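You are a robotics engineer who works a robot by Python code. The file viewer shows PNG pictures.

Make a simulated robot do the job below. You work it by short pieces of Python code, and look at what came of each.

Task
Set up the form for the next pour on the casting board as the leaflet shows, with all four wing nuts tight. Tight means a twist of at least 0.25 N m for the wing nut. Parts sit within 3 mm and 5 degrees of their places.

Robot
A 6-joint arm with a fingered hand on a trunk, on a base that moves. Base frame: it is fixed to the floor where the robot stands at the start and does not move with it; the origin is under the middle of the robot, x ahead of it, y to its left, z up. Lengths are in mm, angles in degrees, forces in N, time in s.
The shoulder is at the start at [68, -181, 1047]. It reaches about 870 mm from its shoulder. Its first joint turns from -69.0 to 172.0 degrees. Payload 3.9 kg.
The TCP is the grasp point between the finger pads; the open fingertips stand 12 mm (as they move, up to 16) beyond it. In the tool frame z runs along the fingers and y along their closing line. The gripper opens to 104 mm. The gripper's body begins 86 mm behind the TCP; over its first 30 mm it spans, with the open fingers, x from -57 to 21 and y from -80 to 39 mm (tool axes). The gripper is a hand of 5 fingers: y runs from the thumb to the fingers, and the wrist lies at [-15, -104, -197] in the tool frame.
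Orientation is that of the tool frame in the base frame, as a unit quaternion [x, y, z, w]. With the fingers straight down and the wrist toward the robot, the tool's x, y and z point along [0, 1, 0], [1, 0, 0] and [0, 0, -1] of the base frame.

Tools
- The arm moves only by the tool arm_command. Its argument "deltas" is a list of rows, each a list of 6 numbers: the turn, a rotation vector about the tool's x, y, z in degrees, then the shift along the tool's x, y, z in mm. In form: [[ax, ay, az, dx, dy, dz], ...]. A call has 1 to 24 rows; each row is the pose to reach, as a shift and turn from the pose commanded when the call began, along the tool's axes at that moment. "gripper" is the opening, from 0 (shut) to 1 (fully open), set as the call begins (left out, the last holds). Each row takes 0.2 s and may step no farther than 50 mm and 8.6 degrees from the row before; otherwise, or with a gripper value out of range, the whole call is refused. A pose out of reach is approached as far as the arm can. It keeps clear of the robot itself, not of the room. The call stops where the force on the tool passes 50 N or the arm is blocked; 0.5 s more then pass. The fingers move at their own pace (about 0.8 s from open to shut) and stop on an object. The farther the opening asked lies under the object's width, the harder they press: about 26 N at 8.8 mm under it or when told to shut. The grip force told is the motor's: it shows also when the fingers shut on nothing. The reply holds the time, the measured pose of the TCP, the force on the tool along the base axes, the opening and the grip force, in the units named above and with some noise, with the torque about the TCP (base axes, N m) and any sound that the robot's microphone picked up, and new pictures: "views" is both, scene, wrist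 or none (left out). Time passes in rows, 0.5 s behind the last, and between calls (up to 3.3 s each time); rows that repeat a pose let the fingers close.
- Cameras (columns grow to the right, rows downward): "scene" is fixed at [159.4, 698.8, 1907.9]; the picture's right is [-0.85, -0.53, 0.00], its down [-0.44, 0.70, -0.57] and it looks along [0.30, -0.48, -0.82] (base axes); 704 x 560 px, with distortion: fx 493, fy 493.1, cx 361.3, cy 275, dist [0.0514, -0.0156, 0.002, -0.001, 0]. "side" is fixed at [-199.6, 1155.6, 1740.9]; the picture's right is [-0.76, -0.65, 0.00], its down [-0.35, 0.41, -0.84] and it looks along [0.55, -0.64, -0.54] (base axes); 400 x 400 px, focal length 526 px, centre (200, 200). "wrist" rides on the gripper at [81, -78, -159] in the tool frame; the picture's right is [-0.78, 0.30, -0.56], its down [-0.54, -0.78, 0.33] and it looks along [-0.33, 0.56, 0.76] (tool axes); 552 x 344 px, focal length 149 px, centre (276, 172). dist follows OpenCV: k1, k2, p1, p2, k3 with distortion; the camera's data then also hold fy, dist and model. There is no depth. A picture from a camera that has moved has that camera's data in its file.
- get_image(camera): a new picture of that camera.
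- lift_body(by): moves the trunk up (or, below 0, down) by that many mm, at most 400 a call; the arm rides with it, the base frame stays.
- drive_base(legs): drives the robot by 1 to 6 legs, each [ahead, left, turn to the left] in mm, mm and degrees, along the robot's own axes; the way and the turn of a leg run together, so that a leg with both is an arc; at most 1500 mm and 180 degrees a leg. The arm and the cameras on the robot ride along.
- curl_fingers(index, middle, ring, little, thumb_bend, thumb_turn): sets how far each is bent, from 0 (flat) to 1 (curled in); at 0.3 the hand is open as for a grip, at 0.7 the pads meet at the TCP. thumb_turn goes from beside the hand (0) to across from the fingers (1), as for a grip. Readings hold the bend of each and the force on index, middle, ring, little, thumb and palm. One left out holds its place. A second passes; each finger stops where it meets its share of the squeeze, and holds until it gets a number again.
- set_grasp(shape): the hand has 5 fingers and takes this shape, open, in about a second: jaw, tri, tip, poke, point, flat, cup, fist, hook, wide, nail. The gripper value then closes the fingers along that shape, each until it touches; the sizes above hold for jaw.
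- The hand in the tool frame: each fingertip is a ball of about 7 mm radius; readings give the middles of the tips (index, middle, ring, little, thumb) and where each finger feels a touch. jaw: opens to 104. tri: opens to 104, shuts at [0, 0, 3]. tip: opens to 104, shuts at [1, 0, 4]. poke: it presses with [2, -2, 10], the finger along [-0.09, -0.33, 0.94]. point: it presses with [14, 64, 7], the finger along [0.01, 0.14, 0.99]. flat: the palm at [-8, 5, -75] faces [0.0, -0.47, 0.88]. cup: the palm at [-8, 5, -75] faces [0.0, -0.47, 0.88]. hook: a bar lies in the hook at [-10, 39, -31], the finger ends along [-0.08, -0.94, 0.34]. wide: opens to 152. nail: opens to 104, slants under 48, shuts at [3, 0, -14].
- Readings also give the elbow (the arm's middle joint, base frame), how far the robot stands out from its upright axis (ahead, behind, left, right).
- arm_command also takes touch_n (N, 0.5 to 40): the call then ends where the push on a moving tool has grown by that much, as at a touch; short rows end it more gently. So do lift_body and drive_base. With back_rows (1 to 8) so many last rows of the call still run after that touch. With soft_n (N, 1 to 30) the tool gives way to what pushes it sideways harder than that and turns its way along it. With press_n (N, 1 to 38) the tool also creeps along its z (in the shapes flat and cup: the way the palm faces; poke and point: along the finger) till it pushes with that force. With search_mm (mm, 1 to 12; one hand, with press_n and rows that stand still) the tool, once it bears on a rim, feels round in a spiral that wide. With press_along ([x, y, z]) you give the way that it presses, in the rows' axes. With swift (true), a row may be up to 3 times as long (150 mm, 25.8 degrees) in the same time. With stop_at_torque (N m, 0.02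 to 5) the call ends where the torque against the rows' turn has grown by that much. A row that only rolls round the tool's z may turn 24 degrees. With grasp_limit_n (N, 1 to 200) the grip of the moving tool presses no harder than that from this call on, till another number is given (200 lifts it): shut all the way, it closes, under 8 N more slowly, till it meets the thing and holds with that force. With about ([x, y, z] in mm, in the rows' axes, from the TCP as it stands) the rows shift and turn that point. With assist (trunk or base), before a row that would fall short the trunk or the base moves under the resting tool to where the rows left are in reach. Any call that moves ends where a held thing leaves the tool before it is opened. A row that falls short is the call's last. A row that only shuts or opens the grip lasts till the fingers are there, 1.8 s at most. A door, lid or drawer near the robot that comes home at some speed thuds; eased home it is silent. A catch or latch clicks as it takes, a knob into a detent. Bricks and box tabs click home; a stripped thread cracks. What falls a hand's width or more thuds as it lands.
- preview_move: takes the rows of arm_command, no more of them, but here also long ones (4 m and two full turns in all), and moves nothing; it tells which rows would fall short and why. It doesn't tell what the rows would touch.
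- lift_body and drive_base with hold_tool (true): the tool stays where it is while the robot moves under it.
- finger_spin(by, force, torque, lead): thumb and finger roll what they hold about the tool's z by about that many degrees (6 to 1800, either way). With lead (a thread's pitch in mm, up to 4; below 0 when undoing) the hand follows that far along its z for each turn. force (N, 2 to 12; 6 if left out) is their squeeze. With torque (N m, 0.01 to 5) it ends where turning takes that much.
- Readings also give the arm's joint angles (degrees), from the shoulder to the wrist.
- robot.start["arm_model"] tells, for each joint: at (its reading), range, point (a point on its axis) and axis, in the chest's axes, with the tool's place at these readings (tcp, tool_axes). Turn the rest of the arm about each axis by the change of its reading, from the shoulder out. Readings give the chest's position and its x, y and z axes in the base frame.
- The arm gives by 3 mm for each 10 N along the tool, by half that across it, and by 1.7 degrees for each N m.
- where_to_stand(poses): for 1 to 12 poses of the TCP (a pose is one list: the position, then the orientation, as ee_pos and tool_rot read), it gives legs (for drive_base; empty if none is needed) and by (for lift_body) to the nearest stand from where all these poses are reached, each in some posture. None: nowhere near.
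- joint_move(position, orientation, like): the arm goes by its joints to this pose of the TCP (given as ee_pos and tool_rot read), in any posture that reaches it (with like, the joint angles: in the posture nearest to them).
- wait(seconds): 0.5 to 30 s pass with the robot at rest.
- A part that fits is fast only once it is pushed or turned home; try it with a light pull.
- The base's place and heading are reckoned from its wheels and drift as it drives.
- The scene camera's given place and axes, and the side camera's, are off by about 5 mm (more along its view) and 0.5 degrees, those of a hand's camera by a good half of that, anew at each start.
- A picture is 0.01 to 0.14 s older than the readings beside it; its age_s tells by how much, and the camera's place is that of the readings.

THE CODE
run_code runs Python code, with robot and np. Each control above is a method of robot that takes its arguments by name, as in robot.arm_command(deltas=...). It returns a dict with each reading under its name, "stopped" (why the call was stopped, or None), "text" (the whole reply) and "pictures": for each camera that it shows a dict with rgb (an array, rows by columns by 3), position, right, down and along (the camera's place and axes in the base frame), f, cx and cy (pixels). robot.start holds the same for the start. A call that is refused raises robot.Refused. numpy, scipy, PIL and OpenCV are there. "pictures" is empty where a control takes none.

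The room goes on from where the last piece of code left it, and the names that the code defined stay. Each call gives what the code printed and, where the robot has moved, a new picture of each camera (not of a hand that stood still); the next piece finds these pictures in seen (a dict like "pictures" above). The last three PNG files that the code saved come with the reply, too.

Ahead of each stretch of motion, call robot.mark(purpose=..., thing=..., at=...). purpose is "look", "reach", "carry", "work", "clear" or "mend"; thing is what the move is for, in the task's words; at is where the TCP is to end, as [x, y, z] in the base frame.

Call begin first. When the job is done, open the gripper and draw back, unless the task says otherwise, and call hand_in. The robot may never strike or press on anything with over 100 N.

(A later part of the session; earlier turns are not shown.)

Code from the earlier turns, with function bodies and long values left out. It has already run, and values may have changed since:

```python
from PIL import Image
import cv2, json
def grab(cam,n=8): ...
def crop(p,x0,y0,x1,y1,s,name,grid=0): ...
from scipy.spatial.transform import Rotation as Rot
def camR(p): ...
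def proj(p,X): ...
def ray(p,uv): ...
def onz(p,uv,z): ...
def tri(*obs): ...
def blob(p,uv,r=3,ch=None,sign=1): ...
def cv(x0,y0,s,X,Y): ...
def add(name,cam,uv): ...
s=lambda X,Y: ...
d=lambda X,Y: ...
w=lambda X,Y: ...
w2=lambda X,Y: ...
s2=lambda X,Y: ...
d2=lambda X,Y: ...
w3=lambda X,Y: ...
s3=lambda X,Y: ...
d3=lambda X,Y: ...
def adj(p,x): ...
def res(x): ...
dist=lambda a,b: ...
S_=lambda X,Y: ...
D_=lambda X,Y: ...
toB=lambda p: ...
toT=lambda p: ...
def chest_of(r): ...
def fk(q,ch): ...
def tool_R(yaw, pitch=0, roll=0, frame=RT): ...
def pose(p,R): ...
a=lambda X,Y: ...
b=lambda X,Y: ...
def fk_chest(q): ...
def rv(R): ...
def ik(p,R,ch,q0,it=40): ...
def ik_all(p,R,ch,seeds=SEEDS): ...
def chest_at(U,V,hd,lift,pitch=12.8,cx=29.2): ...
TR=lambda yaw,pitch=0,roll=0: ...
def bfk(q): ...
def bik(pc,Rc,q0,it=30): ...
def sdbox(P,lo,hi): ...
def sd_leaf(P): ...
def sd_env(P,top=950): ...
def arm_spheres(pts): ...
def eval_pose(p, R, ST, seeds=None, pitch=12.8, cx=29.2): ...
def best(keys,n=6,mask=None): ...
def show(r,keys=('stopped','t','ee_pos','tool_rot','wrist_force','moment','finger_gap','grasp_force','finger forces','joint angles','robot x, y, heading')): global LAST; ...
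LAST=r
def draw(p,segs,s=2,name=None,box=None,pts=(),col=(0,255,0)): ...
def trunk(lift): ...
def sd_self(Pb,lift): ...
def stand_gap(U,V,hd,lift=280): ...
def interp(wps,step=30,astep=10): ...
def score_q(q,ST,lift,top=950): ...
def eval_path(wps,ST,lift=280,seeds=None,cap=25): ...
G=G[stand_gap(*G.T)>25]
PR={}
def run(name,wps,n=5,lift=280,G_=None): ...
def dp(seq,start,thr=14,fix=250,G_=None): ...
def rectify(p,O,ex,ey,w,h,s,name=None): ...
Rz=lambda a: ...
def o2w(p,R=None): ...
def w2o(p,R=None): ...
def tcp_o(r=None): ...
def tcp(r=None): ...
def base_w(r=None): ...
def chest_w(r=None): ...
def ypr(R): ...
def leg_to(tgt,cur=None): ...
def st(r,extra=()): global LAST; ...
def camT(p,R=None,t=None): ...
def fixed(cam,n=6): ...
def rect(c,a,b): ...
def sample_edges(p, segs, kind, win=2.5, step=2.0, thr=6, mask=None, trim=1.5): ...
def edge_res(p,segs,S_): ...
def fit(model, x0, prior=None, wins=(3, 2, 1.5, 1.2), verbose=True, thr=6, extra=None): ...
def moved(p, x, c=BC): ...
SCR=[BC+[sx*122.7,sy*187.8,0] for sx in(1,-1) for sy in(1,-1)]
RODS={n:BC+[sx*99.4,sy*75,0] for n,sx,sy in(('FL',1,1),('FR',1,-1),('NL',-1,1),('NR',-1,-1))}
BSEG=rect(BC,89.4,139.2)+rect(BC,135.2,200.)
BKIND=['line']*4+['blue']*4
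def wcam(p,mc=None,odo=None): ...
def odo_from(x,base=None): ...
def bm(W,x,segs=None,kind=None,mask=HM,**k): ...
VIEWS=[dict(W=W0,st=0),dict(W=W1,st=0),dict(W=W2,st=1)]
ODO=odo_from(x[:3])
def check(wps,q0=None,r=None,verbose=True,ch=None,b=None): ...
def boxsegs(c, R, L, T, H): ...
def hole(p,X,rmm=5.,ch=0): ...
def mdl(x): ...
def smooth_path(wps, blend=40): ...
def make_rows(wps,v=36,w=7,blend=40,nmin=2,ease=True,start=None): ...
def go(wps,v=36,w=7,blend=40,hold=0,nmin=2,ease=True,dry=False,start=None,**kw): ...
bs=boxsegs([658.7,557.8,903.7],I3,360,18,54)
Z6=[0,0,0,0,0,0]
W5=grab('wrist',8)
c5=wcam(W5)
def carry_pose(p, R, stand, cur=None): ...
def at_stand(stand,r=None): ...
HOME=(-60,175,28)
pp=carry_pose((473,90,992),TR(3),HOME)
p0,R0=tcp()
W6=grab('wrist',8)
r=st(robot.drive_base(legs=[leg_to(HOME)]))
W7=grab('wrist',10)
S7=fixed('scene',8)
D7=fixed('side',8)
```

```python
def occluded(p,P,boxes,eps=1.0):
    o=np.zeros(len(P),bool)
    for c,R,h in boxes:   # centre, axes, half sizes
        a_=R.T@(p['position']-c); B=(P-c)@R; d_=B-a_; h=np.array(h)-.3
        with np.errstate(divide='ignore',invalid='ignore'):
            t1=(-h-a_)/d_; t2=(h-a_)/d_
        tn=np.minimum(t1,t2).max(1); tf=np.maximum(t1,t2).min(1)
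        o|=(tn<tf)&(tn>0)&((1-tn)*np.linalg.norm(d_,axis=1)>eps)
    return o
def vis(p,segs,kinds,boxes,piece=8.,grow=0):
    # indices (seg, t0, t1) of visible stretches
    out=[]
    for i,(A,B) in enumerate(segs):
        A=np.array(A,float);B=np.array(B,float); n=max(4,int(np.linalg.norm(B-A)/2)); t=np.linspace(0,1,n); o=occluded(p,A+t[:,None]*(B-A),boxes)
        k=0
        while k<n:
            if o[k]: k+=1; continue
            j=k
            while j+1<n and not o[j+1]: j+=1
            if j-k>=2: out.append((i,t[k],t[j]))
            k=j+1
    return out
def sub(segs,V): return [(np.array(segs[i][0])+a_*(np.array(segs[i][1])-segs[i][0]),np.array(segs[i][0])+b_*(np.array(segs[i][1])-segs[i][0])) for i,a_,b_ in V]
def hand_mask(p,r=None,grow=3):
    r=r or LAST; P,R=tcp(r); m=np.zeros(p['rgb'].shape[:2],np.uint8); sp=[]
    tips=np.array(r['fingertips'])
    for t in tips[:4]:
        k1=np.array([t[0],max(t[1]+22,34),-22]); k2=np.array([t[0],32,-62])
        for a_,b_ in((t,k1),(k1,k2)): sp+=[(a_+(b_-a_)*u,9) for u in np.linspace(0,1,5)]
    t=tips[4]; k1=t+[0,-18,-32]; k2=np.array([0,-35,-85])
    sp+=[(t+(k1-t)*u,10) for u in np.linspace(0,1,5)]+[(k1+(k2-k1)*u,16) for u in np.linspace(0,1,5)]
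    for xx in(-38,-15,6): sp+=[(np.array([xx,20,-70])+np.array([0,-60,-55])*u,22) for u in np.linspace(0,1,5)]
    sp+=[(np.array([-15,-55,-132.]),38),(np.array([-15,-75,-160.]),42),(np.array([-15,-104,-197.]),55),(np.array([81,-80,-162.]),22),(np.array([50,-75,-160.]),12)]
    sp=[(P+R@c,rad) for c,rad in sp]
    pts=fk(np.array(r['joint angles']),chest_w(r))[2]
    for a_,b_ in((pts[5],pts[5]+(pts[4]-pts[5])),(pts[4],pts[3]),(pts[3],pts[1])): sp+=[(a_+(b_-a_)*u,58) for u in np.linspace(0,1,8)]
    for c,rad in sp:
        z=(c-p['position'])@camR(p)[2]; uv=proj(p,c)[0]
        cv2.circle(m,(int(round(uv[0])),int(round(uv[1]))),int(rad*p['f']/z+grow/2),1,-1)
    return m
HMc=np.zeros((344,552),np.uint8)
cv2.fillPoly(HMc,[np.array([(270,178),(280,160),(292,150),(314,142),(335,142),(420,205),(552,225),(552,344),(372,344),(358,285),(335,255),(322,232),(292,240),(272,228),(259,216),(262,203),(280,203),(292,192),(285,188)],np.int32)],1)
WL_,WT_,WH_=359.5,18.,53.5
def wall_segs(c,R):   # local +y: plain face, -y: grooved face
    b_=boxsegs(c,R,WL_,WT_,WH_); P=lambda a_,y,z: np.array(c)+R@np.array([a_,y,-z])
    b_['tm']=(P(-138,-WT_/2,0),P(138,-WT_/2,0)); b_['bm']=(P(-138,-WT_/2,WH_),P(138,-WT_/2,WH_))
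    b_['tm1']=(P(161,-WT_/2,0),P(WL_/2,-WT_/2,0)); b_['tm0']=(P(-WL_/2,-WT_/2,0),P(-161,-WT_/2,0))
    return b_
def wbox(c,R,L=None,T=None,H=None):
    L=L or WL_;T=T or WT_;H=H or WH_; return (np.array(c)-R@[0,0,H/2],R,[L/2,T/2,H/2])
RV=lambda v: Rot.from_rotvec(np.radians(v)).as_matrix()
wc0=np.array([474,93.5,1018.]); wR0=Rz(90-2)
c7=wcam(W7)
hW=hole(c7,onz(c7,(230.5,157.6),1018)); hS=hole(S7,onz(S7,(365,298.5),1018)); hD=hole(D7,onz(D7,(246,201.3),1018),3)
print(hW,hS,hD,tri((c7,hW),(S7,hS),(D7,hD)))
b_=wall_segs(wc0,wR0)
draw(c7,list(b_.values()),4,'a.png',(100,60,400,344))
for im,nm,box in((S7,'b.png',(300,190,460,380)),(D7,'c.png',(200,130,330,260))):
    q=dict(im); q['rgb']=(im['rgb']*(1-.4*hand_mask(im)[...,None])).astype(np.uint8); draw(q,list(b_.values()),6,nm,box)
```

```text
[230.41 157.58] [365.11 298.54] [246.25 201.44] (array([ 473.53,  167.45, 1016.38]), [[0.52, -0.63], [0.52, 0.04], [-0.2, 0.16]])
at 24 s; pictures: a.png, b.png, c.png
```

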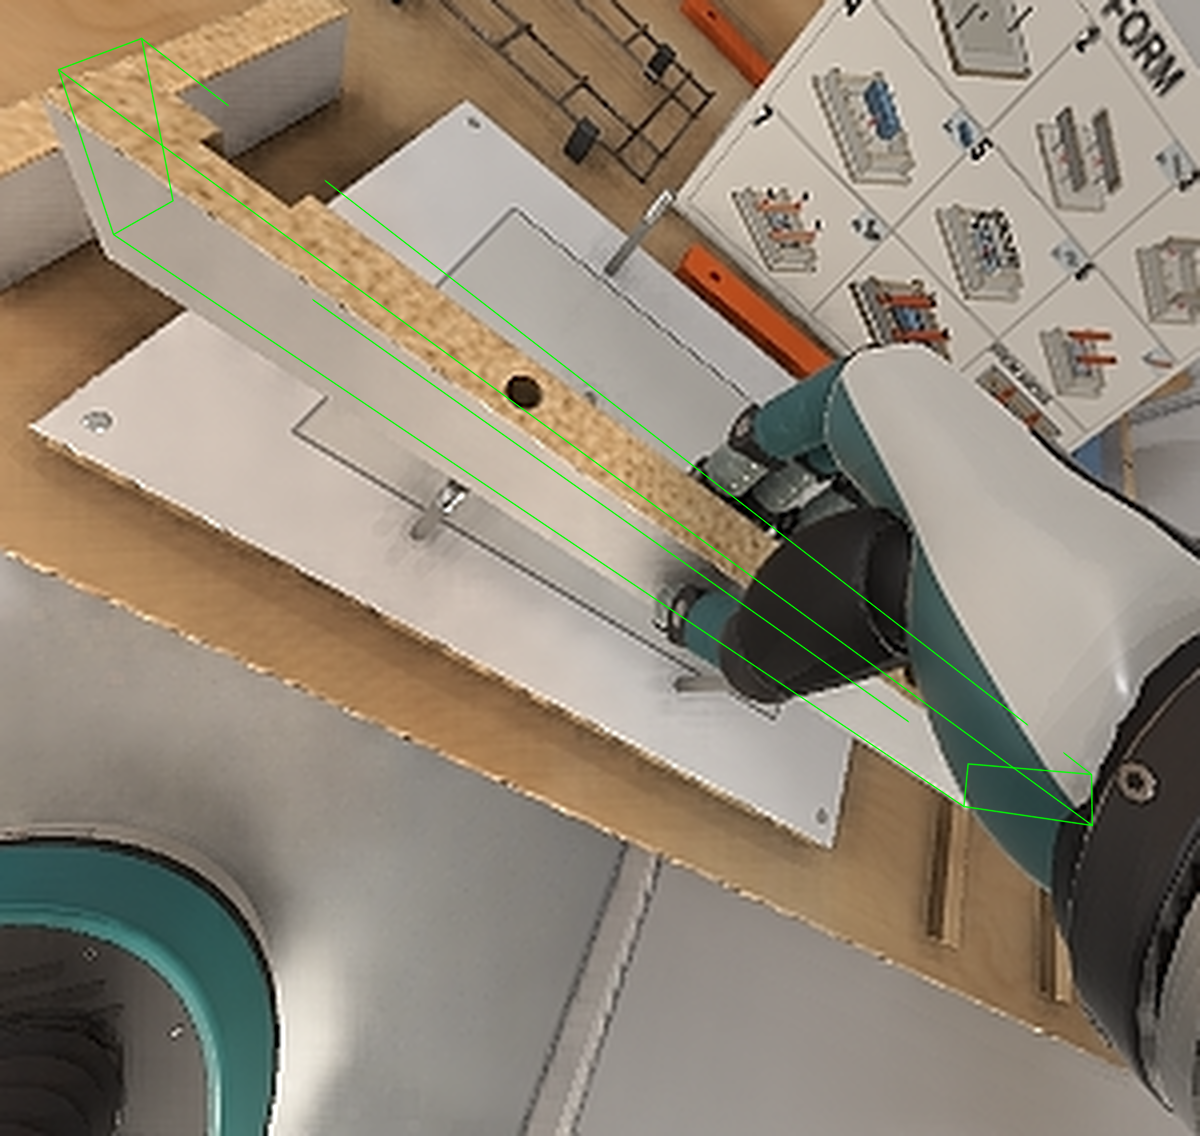

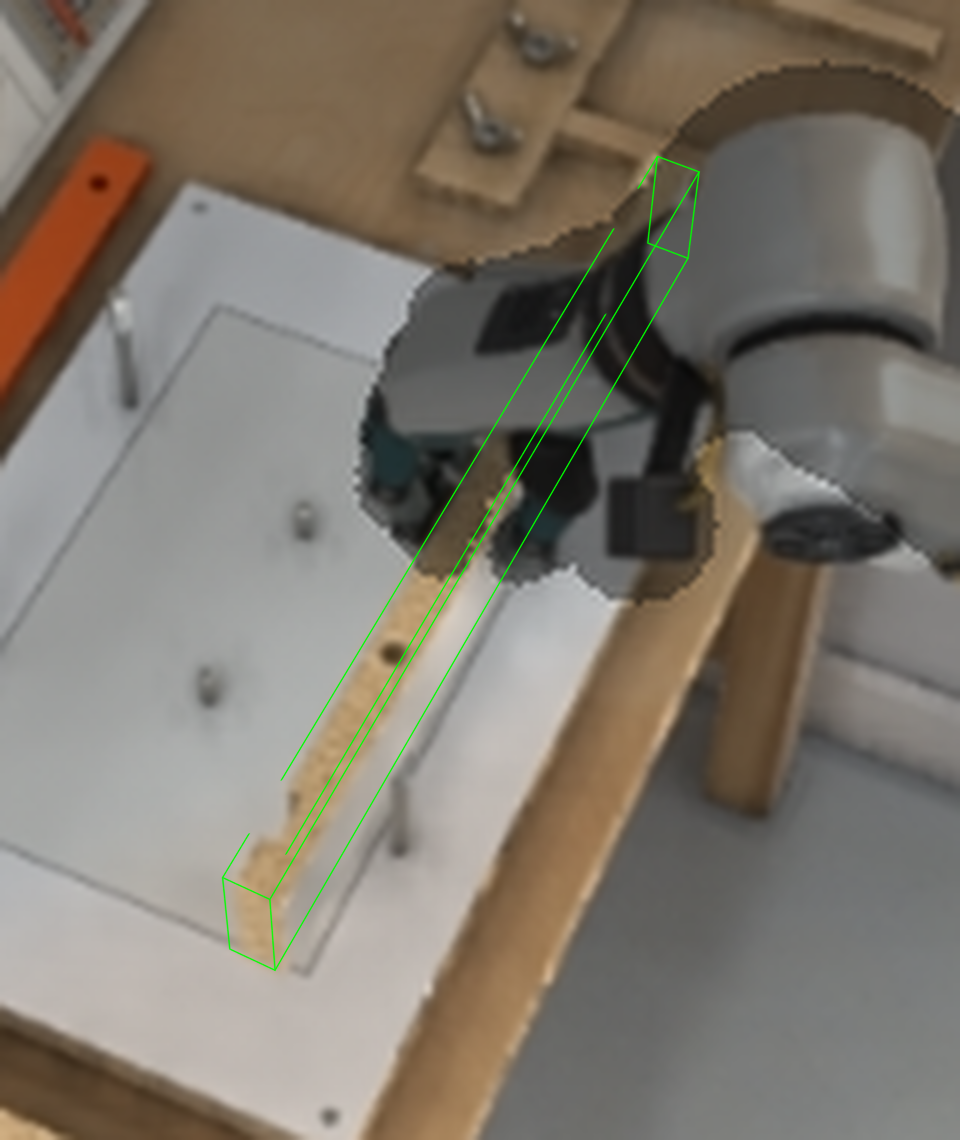

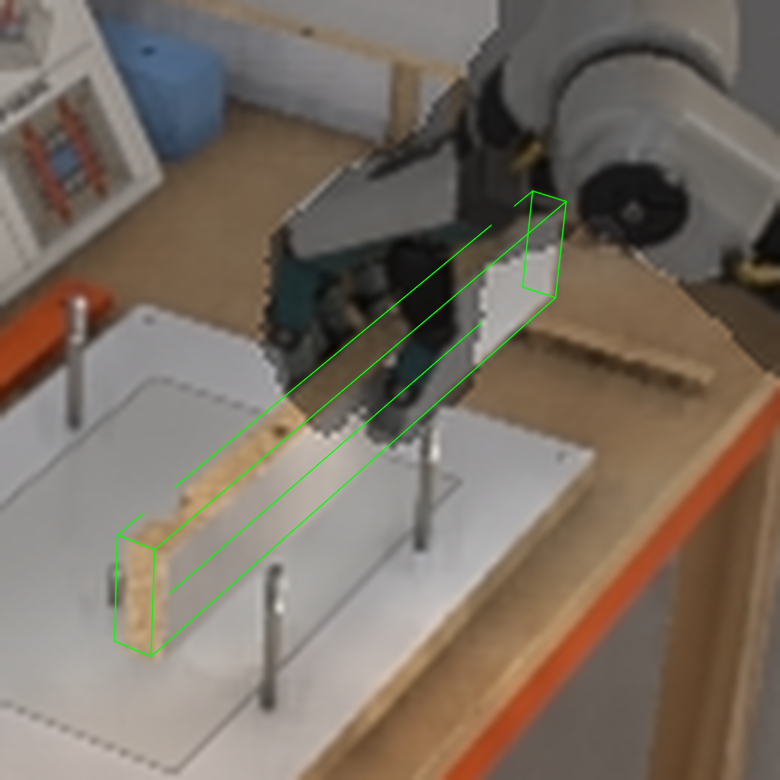

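```python
def scr_obs(c,mask,boxes,which=range(4)):
    out=[]
    for i in which:
        X=SCR[i]; uv=proj(c,X)[0]
        if not(8<uv[0]<c['rgb'].shape[1]-8 and 8<uv[1]<c['rgb'].shape[0]-8) or mask[int(uv[1]),int(uv[0])] or occluded(c,X[None],boxes)[0]: continue
        out.append(i)
    return out
def fit_wall(W,S,D,c0,R0,holes,fixed_boxes=(),r=None,show=True,segf=wall_segs,dims=(None,None,None),wins=(4,2.5,1.5,1.2),extra_w=None,wkeys=None,hx=75,pri=(5,5,1.5,.25,.25,1),mask=None):
    r=r or LAST; P0=tcp(r)[0]; cw=wcam(W); mS,mD=hand_mask(S,r),hand_mask(D,r); mask=HMc if mask is None else mask
    pose_=lambda x:(np.array(c0)+x[6:9],RV(x[9:12])@R0)
    x=np.zeros(12)
    for rep,ws in enumerate((wins[:2],wins[2:])):
        c,R=pose_(x); boxes=[wbox(c,R,*dims)]+list(fixed_boxes); keys=list(segf(c,R).keys()); sg=list(segf(c,R).values()); cw_=moved(cw,x[:6],P0)
        VV=[vis(cm,sg,None,boxes) for cm in(cw_,S,D)]
        if wkeys is not None: VV=[[v for v in V if keys[v[0]] in wk] if wk is not None else V for V,wk in zip(VV,wkeys)]
        bseg=BSEG+(extra_w[0] if extra_w else []); bkind=BKIND+(extra_w[1] if extra_w else [])
        grown=[(b_[0],b_[1],np.array(b_[2])+(2 if i==0 else 0)) for i,b_ in enumerate(boxes)]
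        VB=vis(cw_,bseg,None,grown)
        kd=lambda V:['chroma' if keys[v[0]][0] in'tv' else 'edge' for v in V]
        def mdl(x):
            c,R=pose_(x); sg=list(segf(c,R).values()); cm=moved(cw,x[:6],P0)
            hp=lambda k:[(c+R@[s_*hx,0,0],uv,.15) for kk,s_,uv in holes if kk==k]
            return [dict(cam=cm,segs=sub(bseg,VB),kind=[bkind[v[0]] for v in VB],mask=mask,thr=4),
                dict(cam=cm,segs=sub(sg,VV[0]),kind=kd(VV[0]),mask=mask,pts=hp('W'),thr=3.5),
                dict(cam=S,segs=sub(sg,VV[1]),kind=kd(VV[1]),mask=mS,pts=hp('S'),thr=4),
                dict(cam=D,segs=sub(sg,VV[2]),kind=kd(VV[2]),mask=mD,pts=hp('D'),thr=4)]
        x=fit(mdl,x,wins=ws,verbose=(rep==1),extra=lambda x:x/np.r_[pri,20,20,20,10,10,10])
    if show:
        print([ (i,keys[v[0]]) for i,v in enumerate(VV[0])]); M=mdl(x)
        draw(M[0]['cam'],M[0]['segs']+M[1]['segs'],4,'a.png',(80,40,400,330))
        ims=[]
        for m in M[2:]:
            u,v=proj(m['cam'],pose_(x)[0]-[0,0,25])[0].round().astype(int); u=min(u,m['cam']['rgb'].shape[1]-70); ims.append(draw(m['cam'],m['segs'],5,None,(u-70,v-85,u+70,v+85)))
        Image.fromarray(np.hstack(ims)).save('b.png')
    c,R=pose_(x); return x,c,R
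x7,wc,wR=fit_wall(W7,S7,D7,[473.5,92.5,1016.5],Rz(89.3)@RV([0,0,0]),[('W',1,hW),('S',1,hS),('D',1,hD)])
print(wc,np.degrees(rv(wR@Rz(-90))),'bottom holes',[ (wc+wR@[s_*75,0,-WH_]).round(1) for s_ in(1,-1)])
```

```text
x [ 2.13  0.6   0.39 -0.02 -0.02  0.31 -0.89  0.76  1.88 -0.69 -0.41 -0.33] sd [0.11 0.25 0.21 0.07 0.04 0.04 0.25 0.25 0.53 0.21 0.11 0.09]
   edges [(0, 35, -0.07), (3, 52, -0.04), (4, 4, -0.39), (5, 12, -0.21), (6, 50, 0.11), (8, 12, 0.06), (9, 110, 0.04), (10, 23, 0.14), (11, 20, -0.01)]
   edges [(0, 104, -0.12), (1, 59, 0.21), (2, 94, 0.01), (5, 9, 0.03), (7, 6, 0.24)]
   pts [[-0.03, -0.14]]
   edges [(0, 40, 0.14), (1, 20, 0.2), (2, 24, -0.16), (5, 3, 0.07), (6, 5, 0.17), (7, 5, 0.05), (9, 3, 0.14)]
   pts [[0.18, -0.02]]
   edges [(0, 17, -0.11), (1, 12, -0.03), (2, 30, -0.19), (5, 2, 0.13), (6, 8, -0.04), (7, 8, -0.02), (8, 4, -0.17), (9, 2, -0.17)]
   pts [[-0.48, -0.11]]
[(0, 'tp'), (1, 'tm'), (2, 'bp'), (3, 'te1'), (4, 'te0'), (5, 'v1p'), (6, 'v0p'), (7, 'tm1'), (8, 'tm0')]
[ 472.61   93.26 1018.38] [-0.69 -0.42 -1.03] bottom holes [array([474.3, 167.6, 964. ]), array([471.6,  17.6, 965.8])]
at 24 s; pictures: a.png, b.png
```

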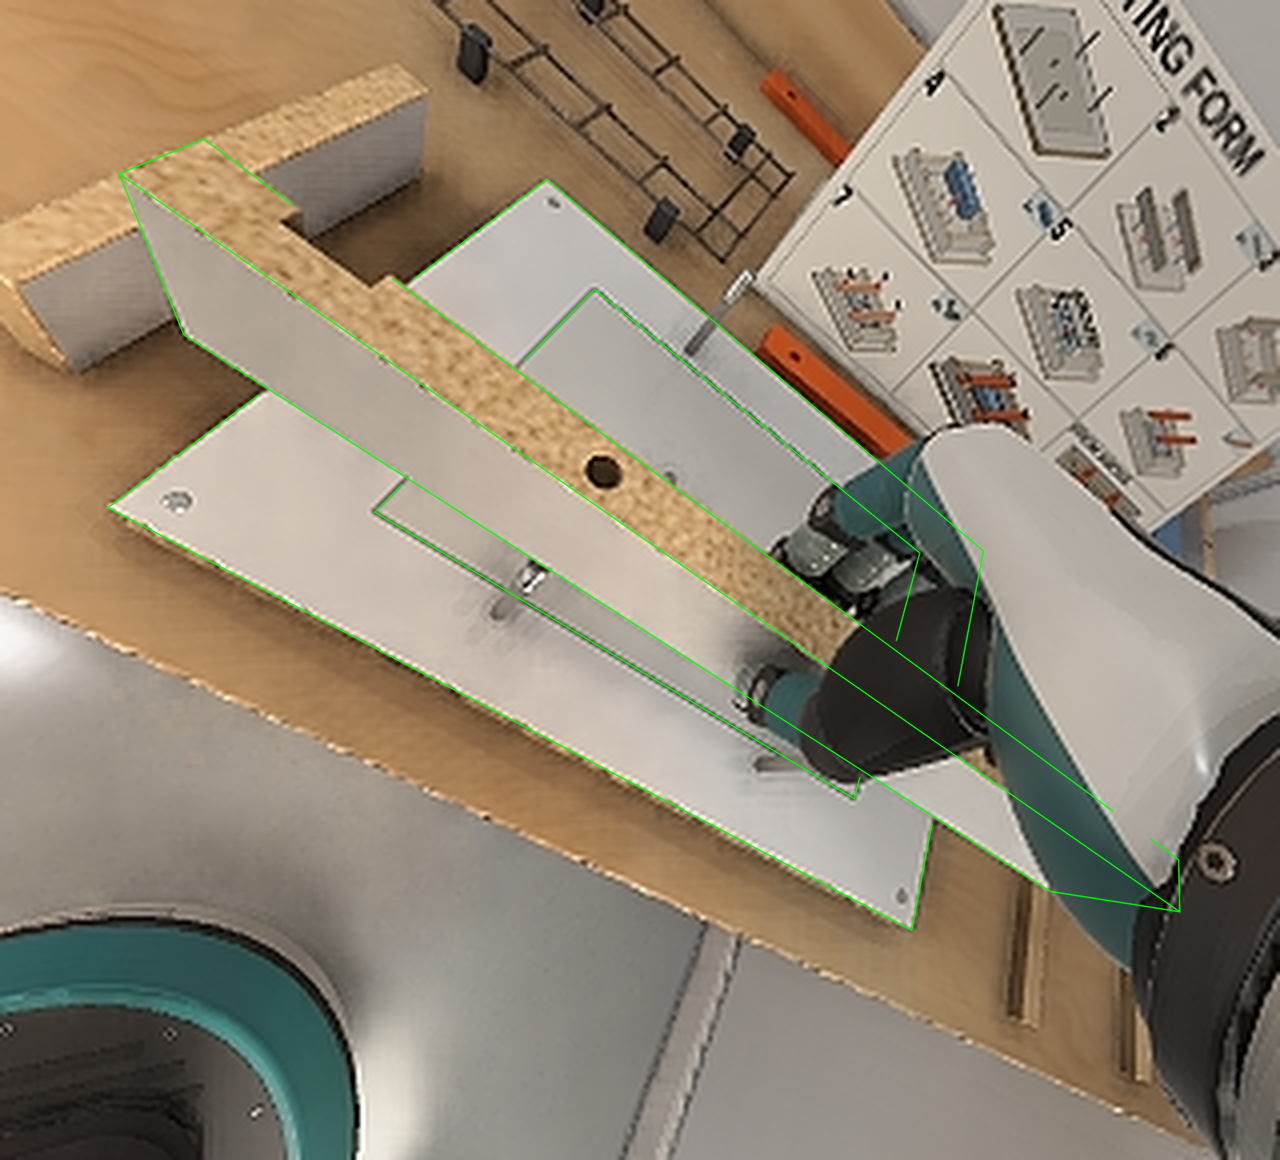

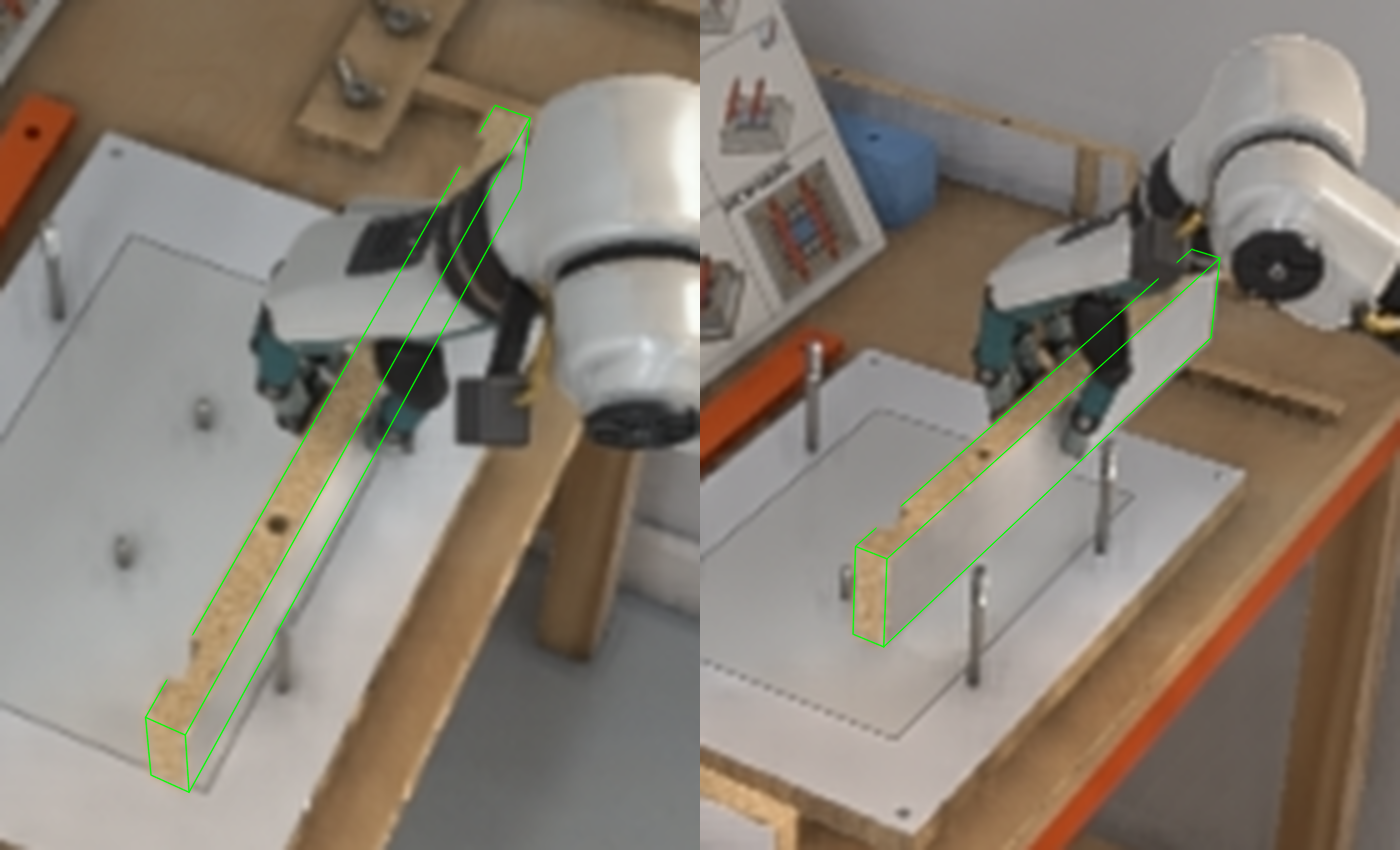

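```python
def apply_odo(x,r=None,z=False):
    global ODO
    P0=tcp(r)[0]; R=Rz(x[5]); ODO=dict(R=R@ODO['R'],t=R@(ODO['t']-P0)+P0+[x[0],x[1],x[2] if z else 0])
def tool_for(c,R,ct,Rt,r=None):
    p,Rr=tcp(r); dR=Rt@R.T; return np.array(ct)+dR@(p-c),dR@Rr
apply_odo(x7)
NEARc=(RODS['NL']+RODS['NR'])/2
tg=tool_for(wc,wR,NEARc+[0,0,76+4+WH_],Rz(90)); print(tg[0],ypr(tg[1]))
r=go([tg],v=8,w=1,nmin=3,hold=1); print(r.get('touch'))
W8=grab('wrist',10); S8=fixed('scene',8); D8=fixed('side',8)
def holes_at(cams,c,R,which,hx=75):
    return [(k,s_,hole(cams[k],c+R@[s_*hx,0,0],3 if k=='D' else 5)) for k,s_ in which]
c_=NEARc+[0,0,80+WH_]
x8,wc,wR=fit_wall(W8,S8,D8,c_,Rz(90),holes_at(dict(W=wcam(W8),S=S8,D=D8),c_,Rz(90),[('W',1),('S',1),('D',1)]))
print(wc,np.degrees(rv(wR@Rz(-90))),'bottom holes',[ (wc+wR@[s_*75,0,-WH_]).round(1) for s_ in(1,-1)],RODS['NL'],RODS['NR'])
```

```text
[474.76  91.31 975.72] [3.72 0.55 0.39]
  check: joint margin 22, self 43 mm, room 153 mm, |q6| 89 end q [  3.  15. 120.  -1. -89.  28.]
stop: None | t 25.0 | tcp [475.7  92.2 975.4] ypr [3.91 0.53 0.43] | F [0.7, -0.1, -1.8] M [-0.02, 0.03, 0.0] | gap 10.4 grip 26.2 [15.0, 5.5, 2.6, 2.7, 25.4, 0.0] | q [3.5, 14.4, 0.0, 119.8, -1.2, -89.7, 27.0] | base [-51.3 175.8  27.6]
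    touch : [[7.1, 8.9, 4.1], [-10.0, 6.7, 4.0], [-27.0, 7.2, -0.2], [-41.9, 6.4, -13.1], [-0.3, -10.0, 3.0]]
    joints allow a turn about the tool's z of : [70.0, -120.0]
[[7.1, 8.9, 4.1], [-10.0, 6.7, 4.0], [-27.0, 7.2, -0.2], [-41.9, 6.4, -13.1], [-0.3, -10.0, 3.0]]
x [-1.04  0.79  0.98 -0.04  0.17 -0.    0.25  0.52 -0.46  0.06 -0.05  0.22] sd [0.1  0.27 0.21 0.08 0.04 0.04 0.26 0.28 0.55 0.21 0.11 0.09]
   edges [(0, 36, -0.07), (3, 48, -0.06), (4, 1, -0.4), (5, 15, -0.3), (6, 50, 0.12), (8, 12, -0.06), (9, 115, 0.06), (10, 20, 0.12), (11, 24, 0.01)]
   edges [(0, 104, -0.11), (1, 60, 0.21), (2, 94, -0.04), (3, 2, -0.48), (5, 8, -0.05), (7, 12, 0.22)]
   pts [[-0.04, -0.17]]
   edges [(0, 35, 0.14), (1, 19, 0.18), (2, 35, 0.27), (5, 3, 0.27), (6, 5, 0.22), (7, 5, 0.23), (9, 3, 0.14), (10, 1, 0.11)]
   pts [[-0.02, -0.08]]
   edges [(0, 16, -0.13), (1, 11, 0.0), (2, 29, -0.2), (5, 2, 0.39), (6, 8, -0.15), (7, 8, 0.02), (8, 3, -0.17), (9, 2, -0.17)]
   pts [[-0.64, -0.14]]
[(0, 'tp'), (1, 'tm'), (2, 'bp'), (3, 'te1'), (4, 'te0'), (5, 'v1p'), (6, 'v0p'), (7, 'tm1'), (8, 'tm0')]
[ 473.05   90.62 1001.04] [ 0.06 -0.05  0.22] bottom holes [array([472.8, 165.7, 947.6]), array([473.4,  15.7, 947.5])] [472.8 165.1 868. ] [472.8  15.1 868. ]
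at 25 s; pictures: scene, wrist, side, a.png, b.png
```

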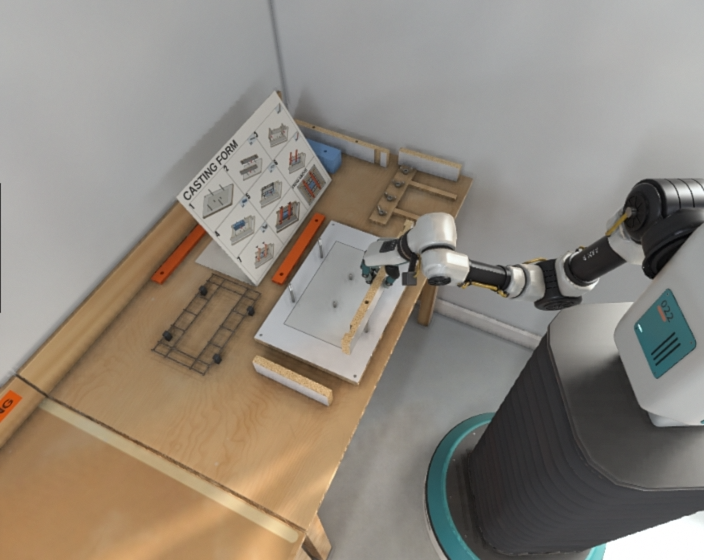

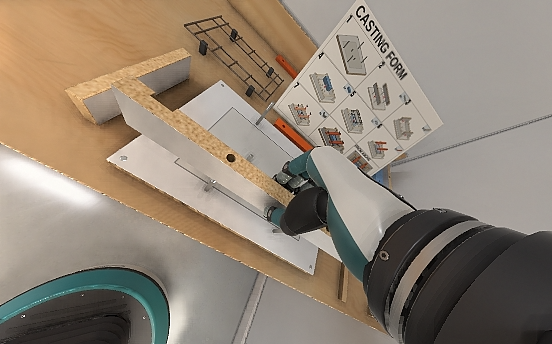

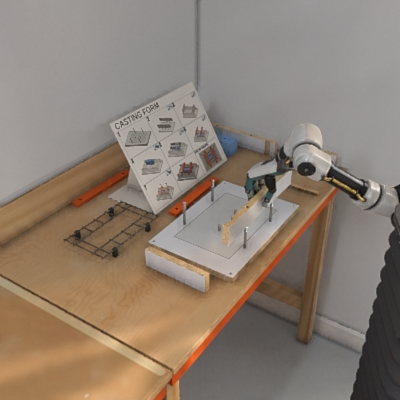

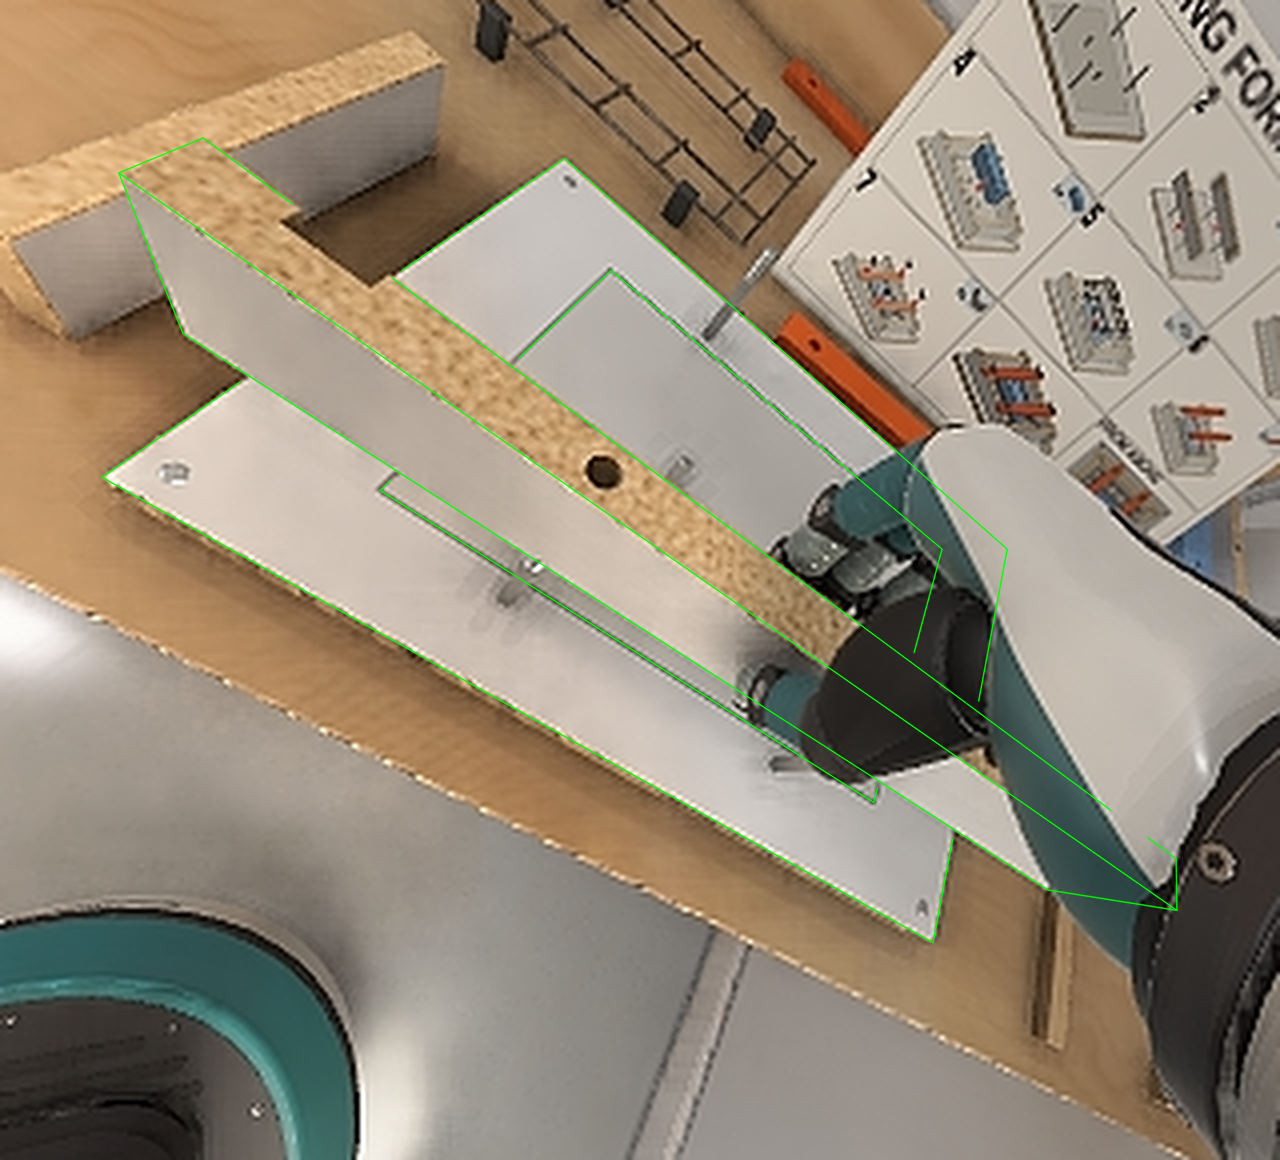

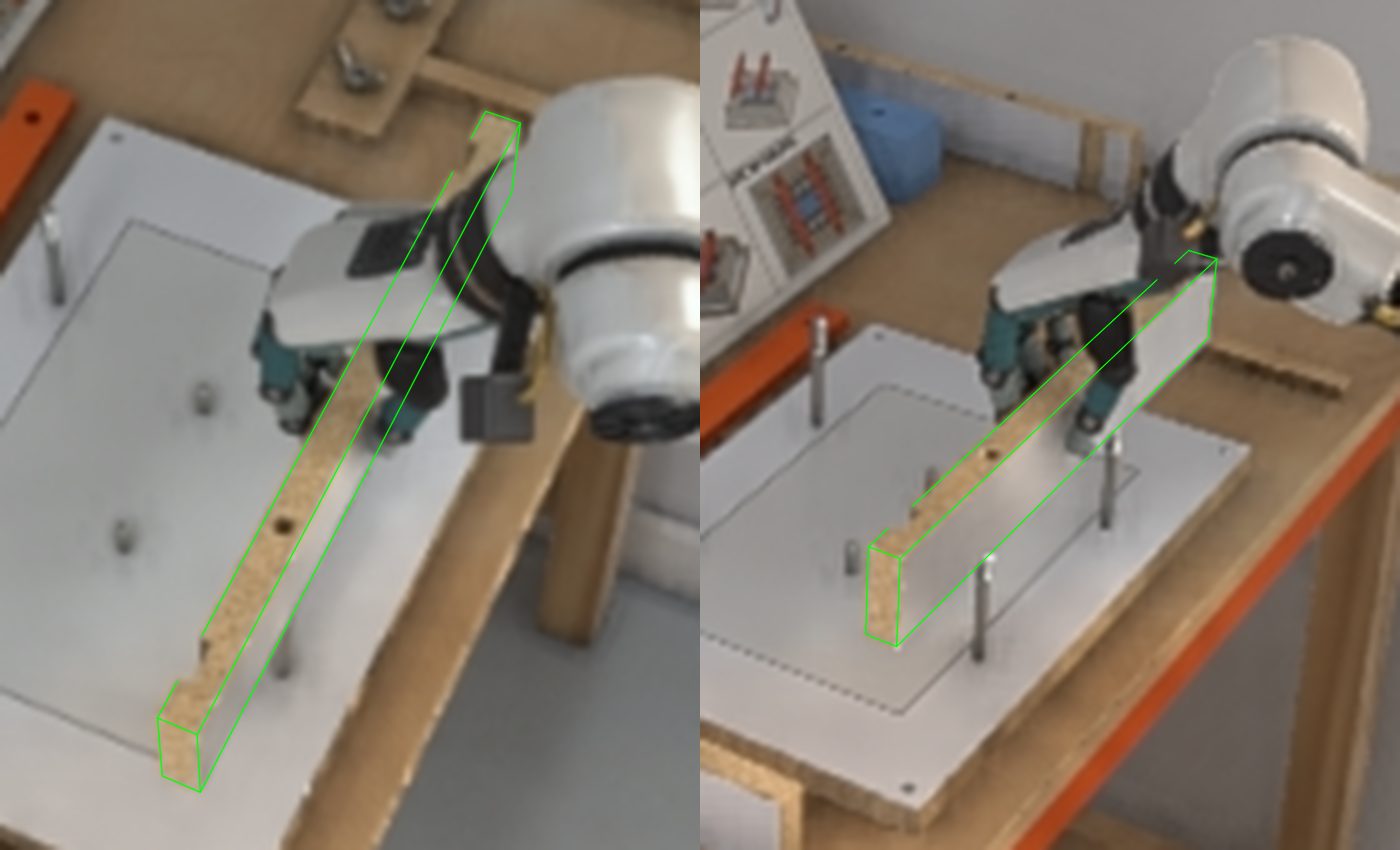

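```python
t1=tool_for(wc,wR,NEARc+[0,0,77+WH_],Rz(90)); t2=tool_for(wc,wR,NEARc+[0,0,WH_-2],Rz(90))
def line_rows(poses,start=None):
    p0,R0=tcp() if start is None else start
    return [np.r_[np.degrees(rv(R0.T@R)),R0.T@(np.array(p)-p0)].round(3).tolist() for p,R in poses]
poses=[t1]+[(t1[0]-[0,0,d_],t1[1]) for d_ in(2,4,7,11,16,24,34,44,54,64,72,76,79)]
r=st(robot.arm_command(deltas=line_rows(poses),touch_n=6)); print('target z',t2[0][2]+2)
```

```text
stop: stopped in row 6: the force on the tool changed by as much as was asked; the commanded pose now lies on the row's line, as far along as the tool got | t 26.7 | tcp [475.3  89.6 966.6] ypr [3.42 0.78 0.49] | F [-0.5, -2.7, -0.6] M [0.06, 0.03, 0.01] | gap 10.4 grip 26.2 [15.1, 4.7, 2.1, 2.5, 24.7, 0.0] | q [2.8, 14.3, 0.0, 118.9, -1.5, -88.4, 27.6] | base [-51.3 175.8  27.6]
    touch : [[5.3, 9.5, 4.7], [-11.2, 7.9, 4.2], [-27.2, 6.9, 0.6], [-42.1, 5.5, -11.5], [-1.4, -9.9, 1.9]]
    joints allow a turn about the tool's z of : [70.0, -120.0]
    stopped in row 6 : the force on the tool changed by as much as was asked; the commanded pose now lies on the row's line, as far along as the tool got
target z 895.8522167213935
at 27 s; pictures: scene, wrist, side
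```

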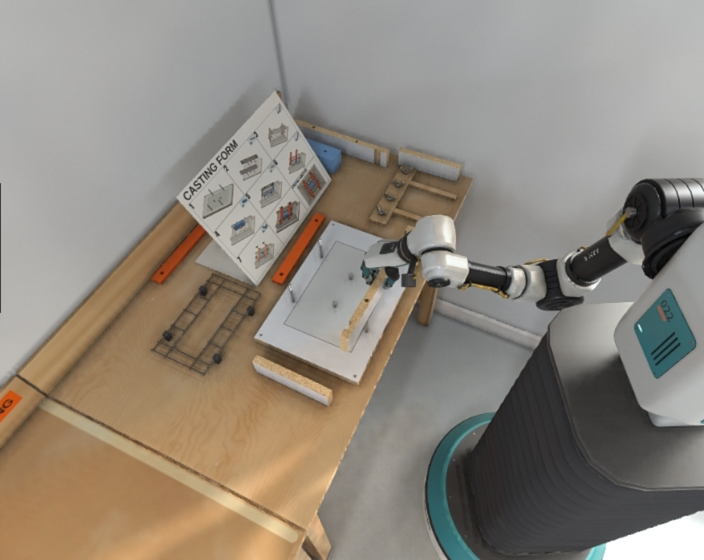

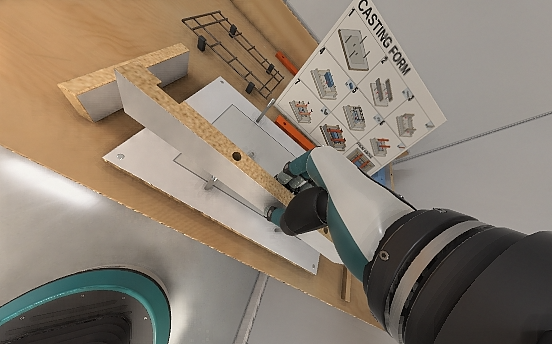

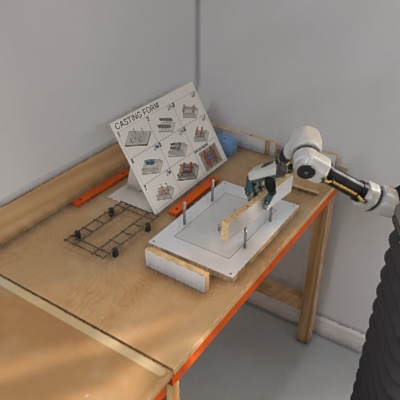

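```python
W9=grab('wrist',10); S9=fixed('scene',8); D9=fixed('side',8)
c9=wcam(W9); hW=hole(c9,onz(c9,(237,156),999)); X=onz(c9,hW,998); print(X)
R_=RV([3.5,0,-1])@Rz(90); c_=X-R_@[75,0,0]
x9,wc,wR=fit_wall(W9,S9,D9,c_,R_,[('W',1,hW)]+holes_at(dict(S=S9,D=D9),c_,R_,[('S',1),('D',1)]),wins=(6,3,1.5,1.2))
print(wc,np.degrees(rv(wR@Rz(-90))),'bottom holes',[ (wc+wR@[s_*75,0,-WH_]).round(1) for s_ in(1,-1)],RODS['NL'],RODS['NR'])
crop(D9,215,170,300,255,12,'c.png',10)
```

```text
[477.15 158.56 998.  ]
x [-1.51  2.05  0.85 -0.06  0.11  0.03 -2.37  2.42 -0.21  1.61  0.55 -0.26] sd [0.1  0.23 0.2  0.07 0.04 0.03 0.19 0.22 0.37 0.14 0.1  0.07]
   edges [(0, 37, 0.01), (2, 48, -0.08), (3, 3, -0.49), (4, 12, -0.3), (5, 54, 0.09), (7, 10, -0.03), (8, 116, 0.04), (9, 24, 0.05), (10, 20, 0.05)]
   edges [(0, 109, -0.11), (1, 58, 0.23), (2, 93, -0.02), (5, 7, -0.0), (6, 3, 0.09), (7, 11, 0.31)]
   pts [[-0.01, -0.23]]
   edges [(0, 36, 0.11), (1, 18, 0.18), (2, 34, 0.15), (5, 3, 0.15), (6, 6, 0.13), (7, 6, 0.19), (9, 3, 0.2)]
   pts [[-0.01, -0.01]]
   edges [(0, 20, -0.03), (1, 9, -0.04), (2, 31, -0.2), (5, 2, -0.07), (6, 8, -0.05), (7, 8, 0.06), (8, 6, -0.29), (9, 2, -0.32)]
   pts [[-0.74, -0.19]]
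[(0, 'tp'), (1, 'tm'), (2, 'bp'), (3, 'te1'), (4, 'te0'), (5, 'v1p'), (6, 'v0p'), (7, 'tm1'), (8, 'tm0')]
[473.47  86.13 993.21] [ 5.1   0.56 -1.28] bottom holes [array([474.7, 165.6, 946.6]), array([471.3,  16.2, 933.3])] [472.8 165.1 868. ] [472.8  15.1 868. ]
at 27 s; pictures: a.png, b.png, c.png
```

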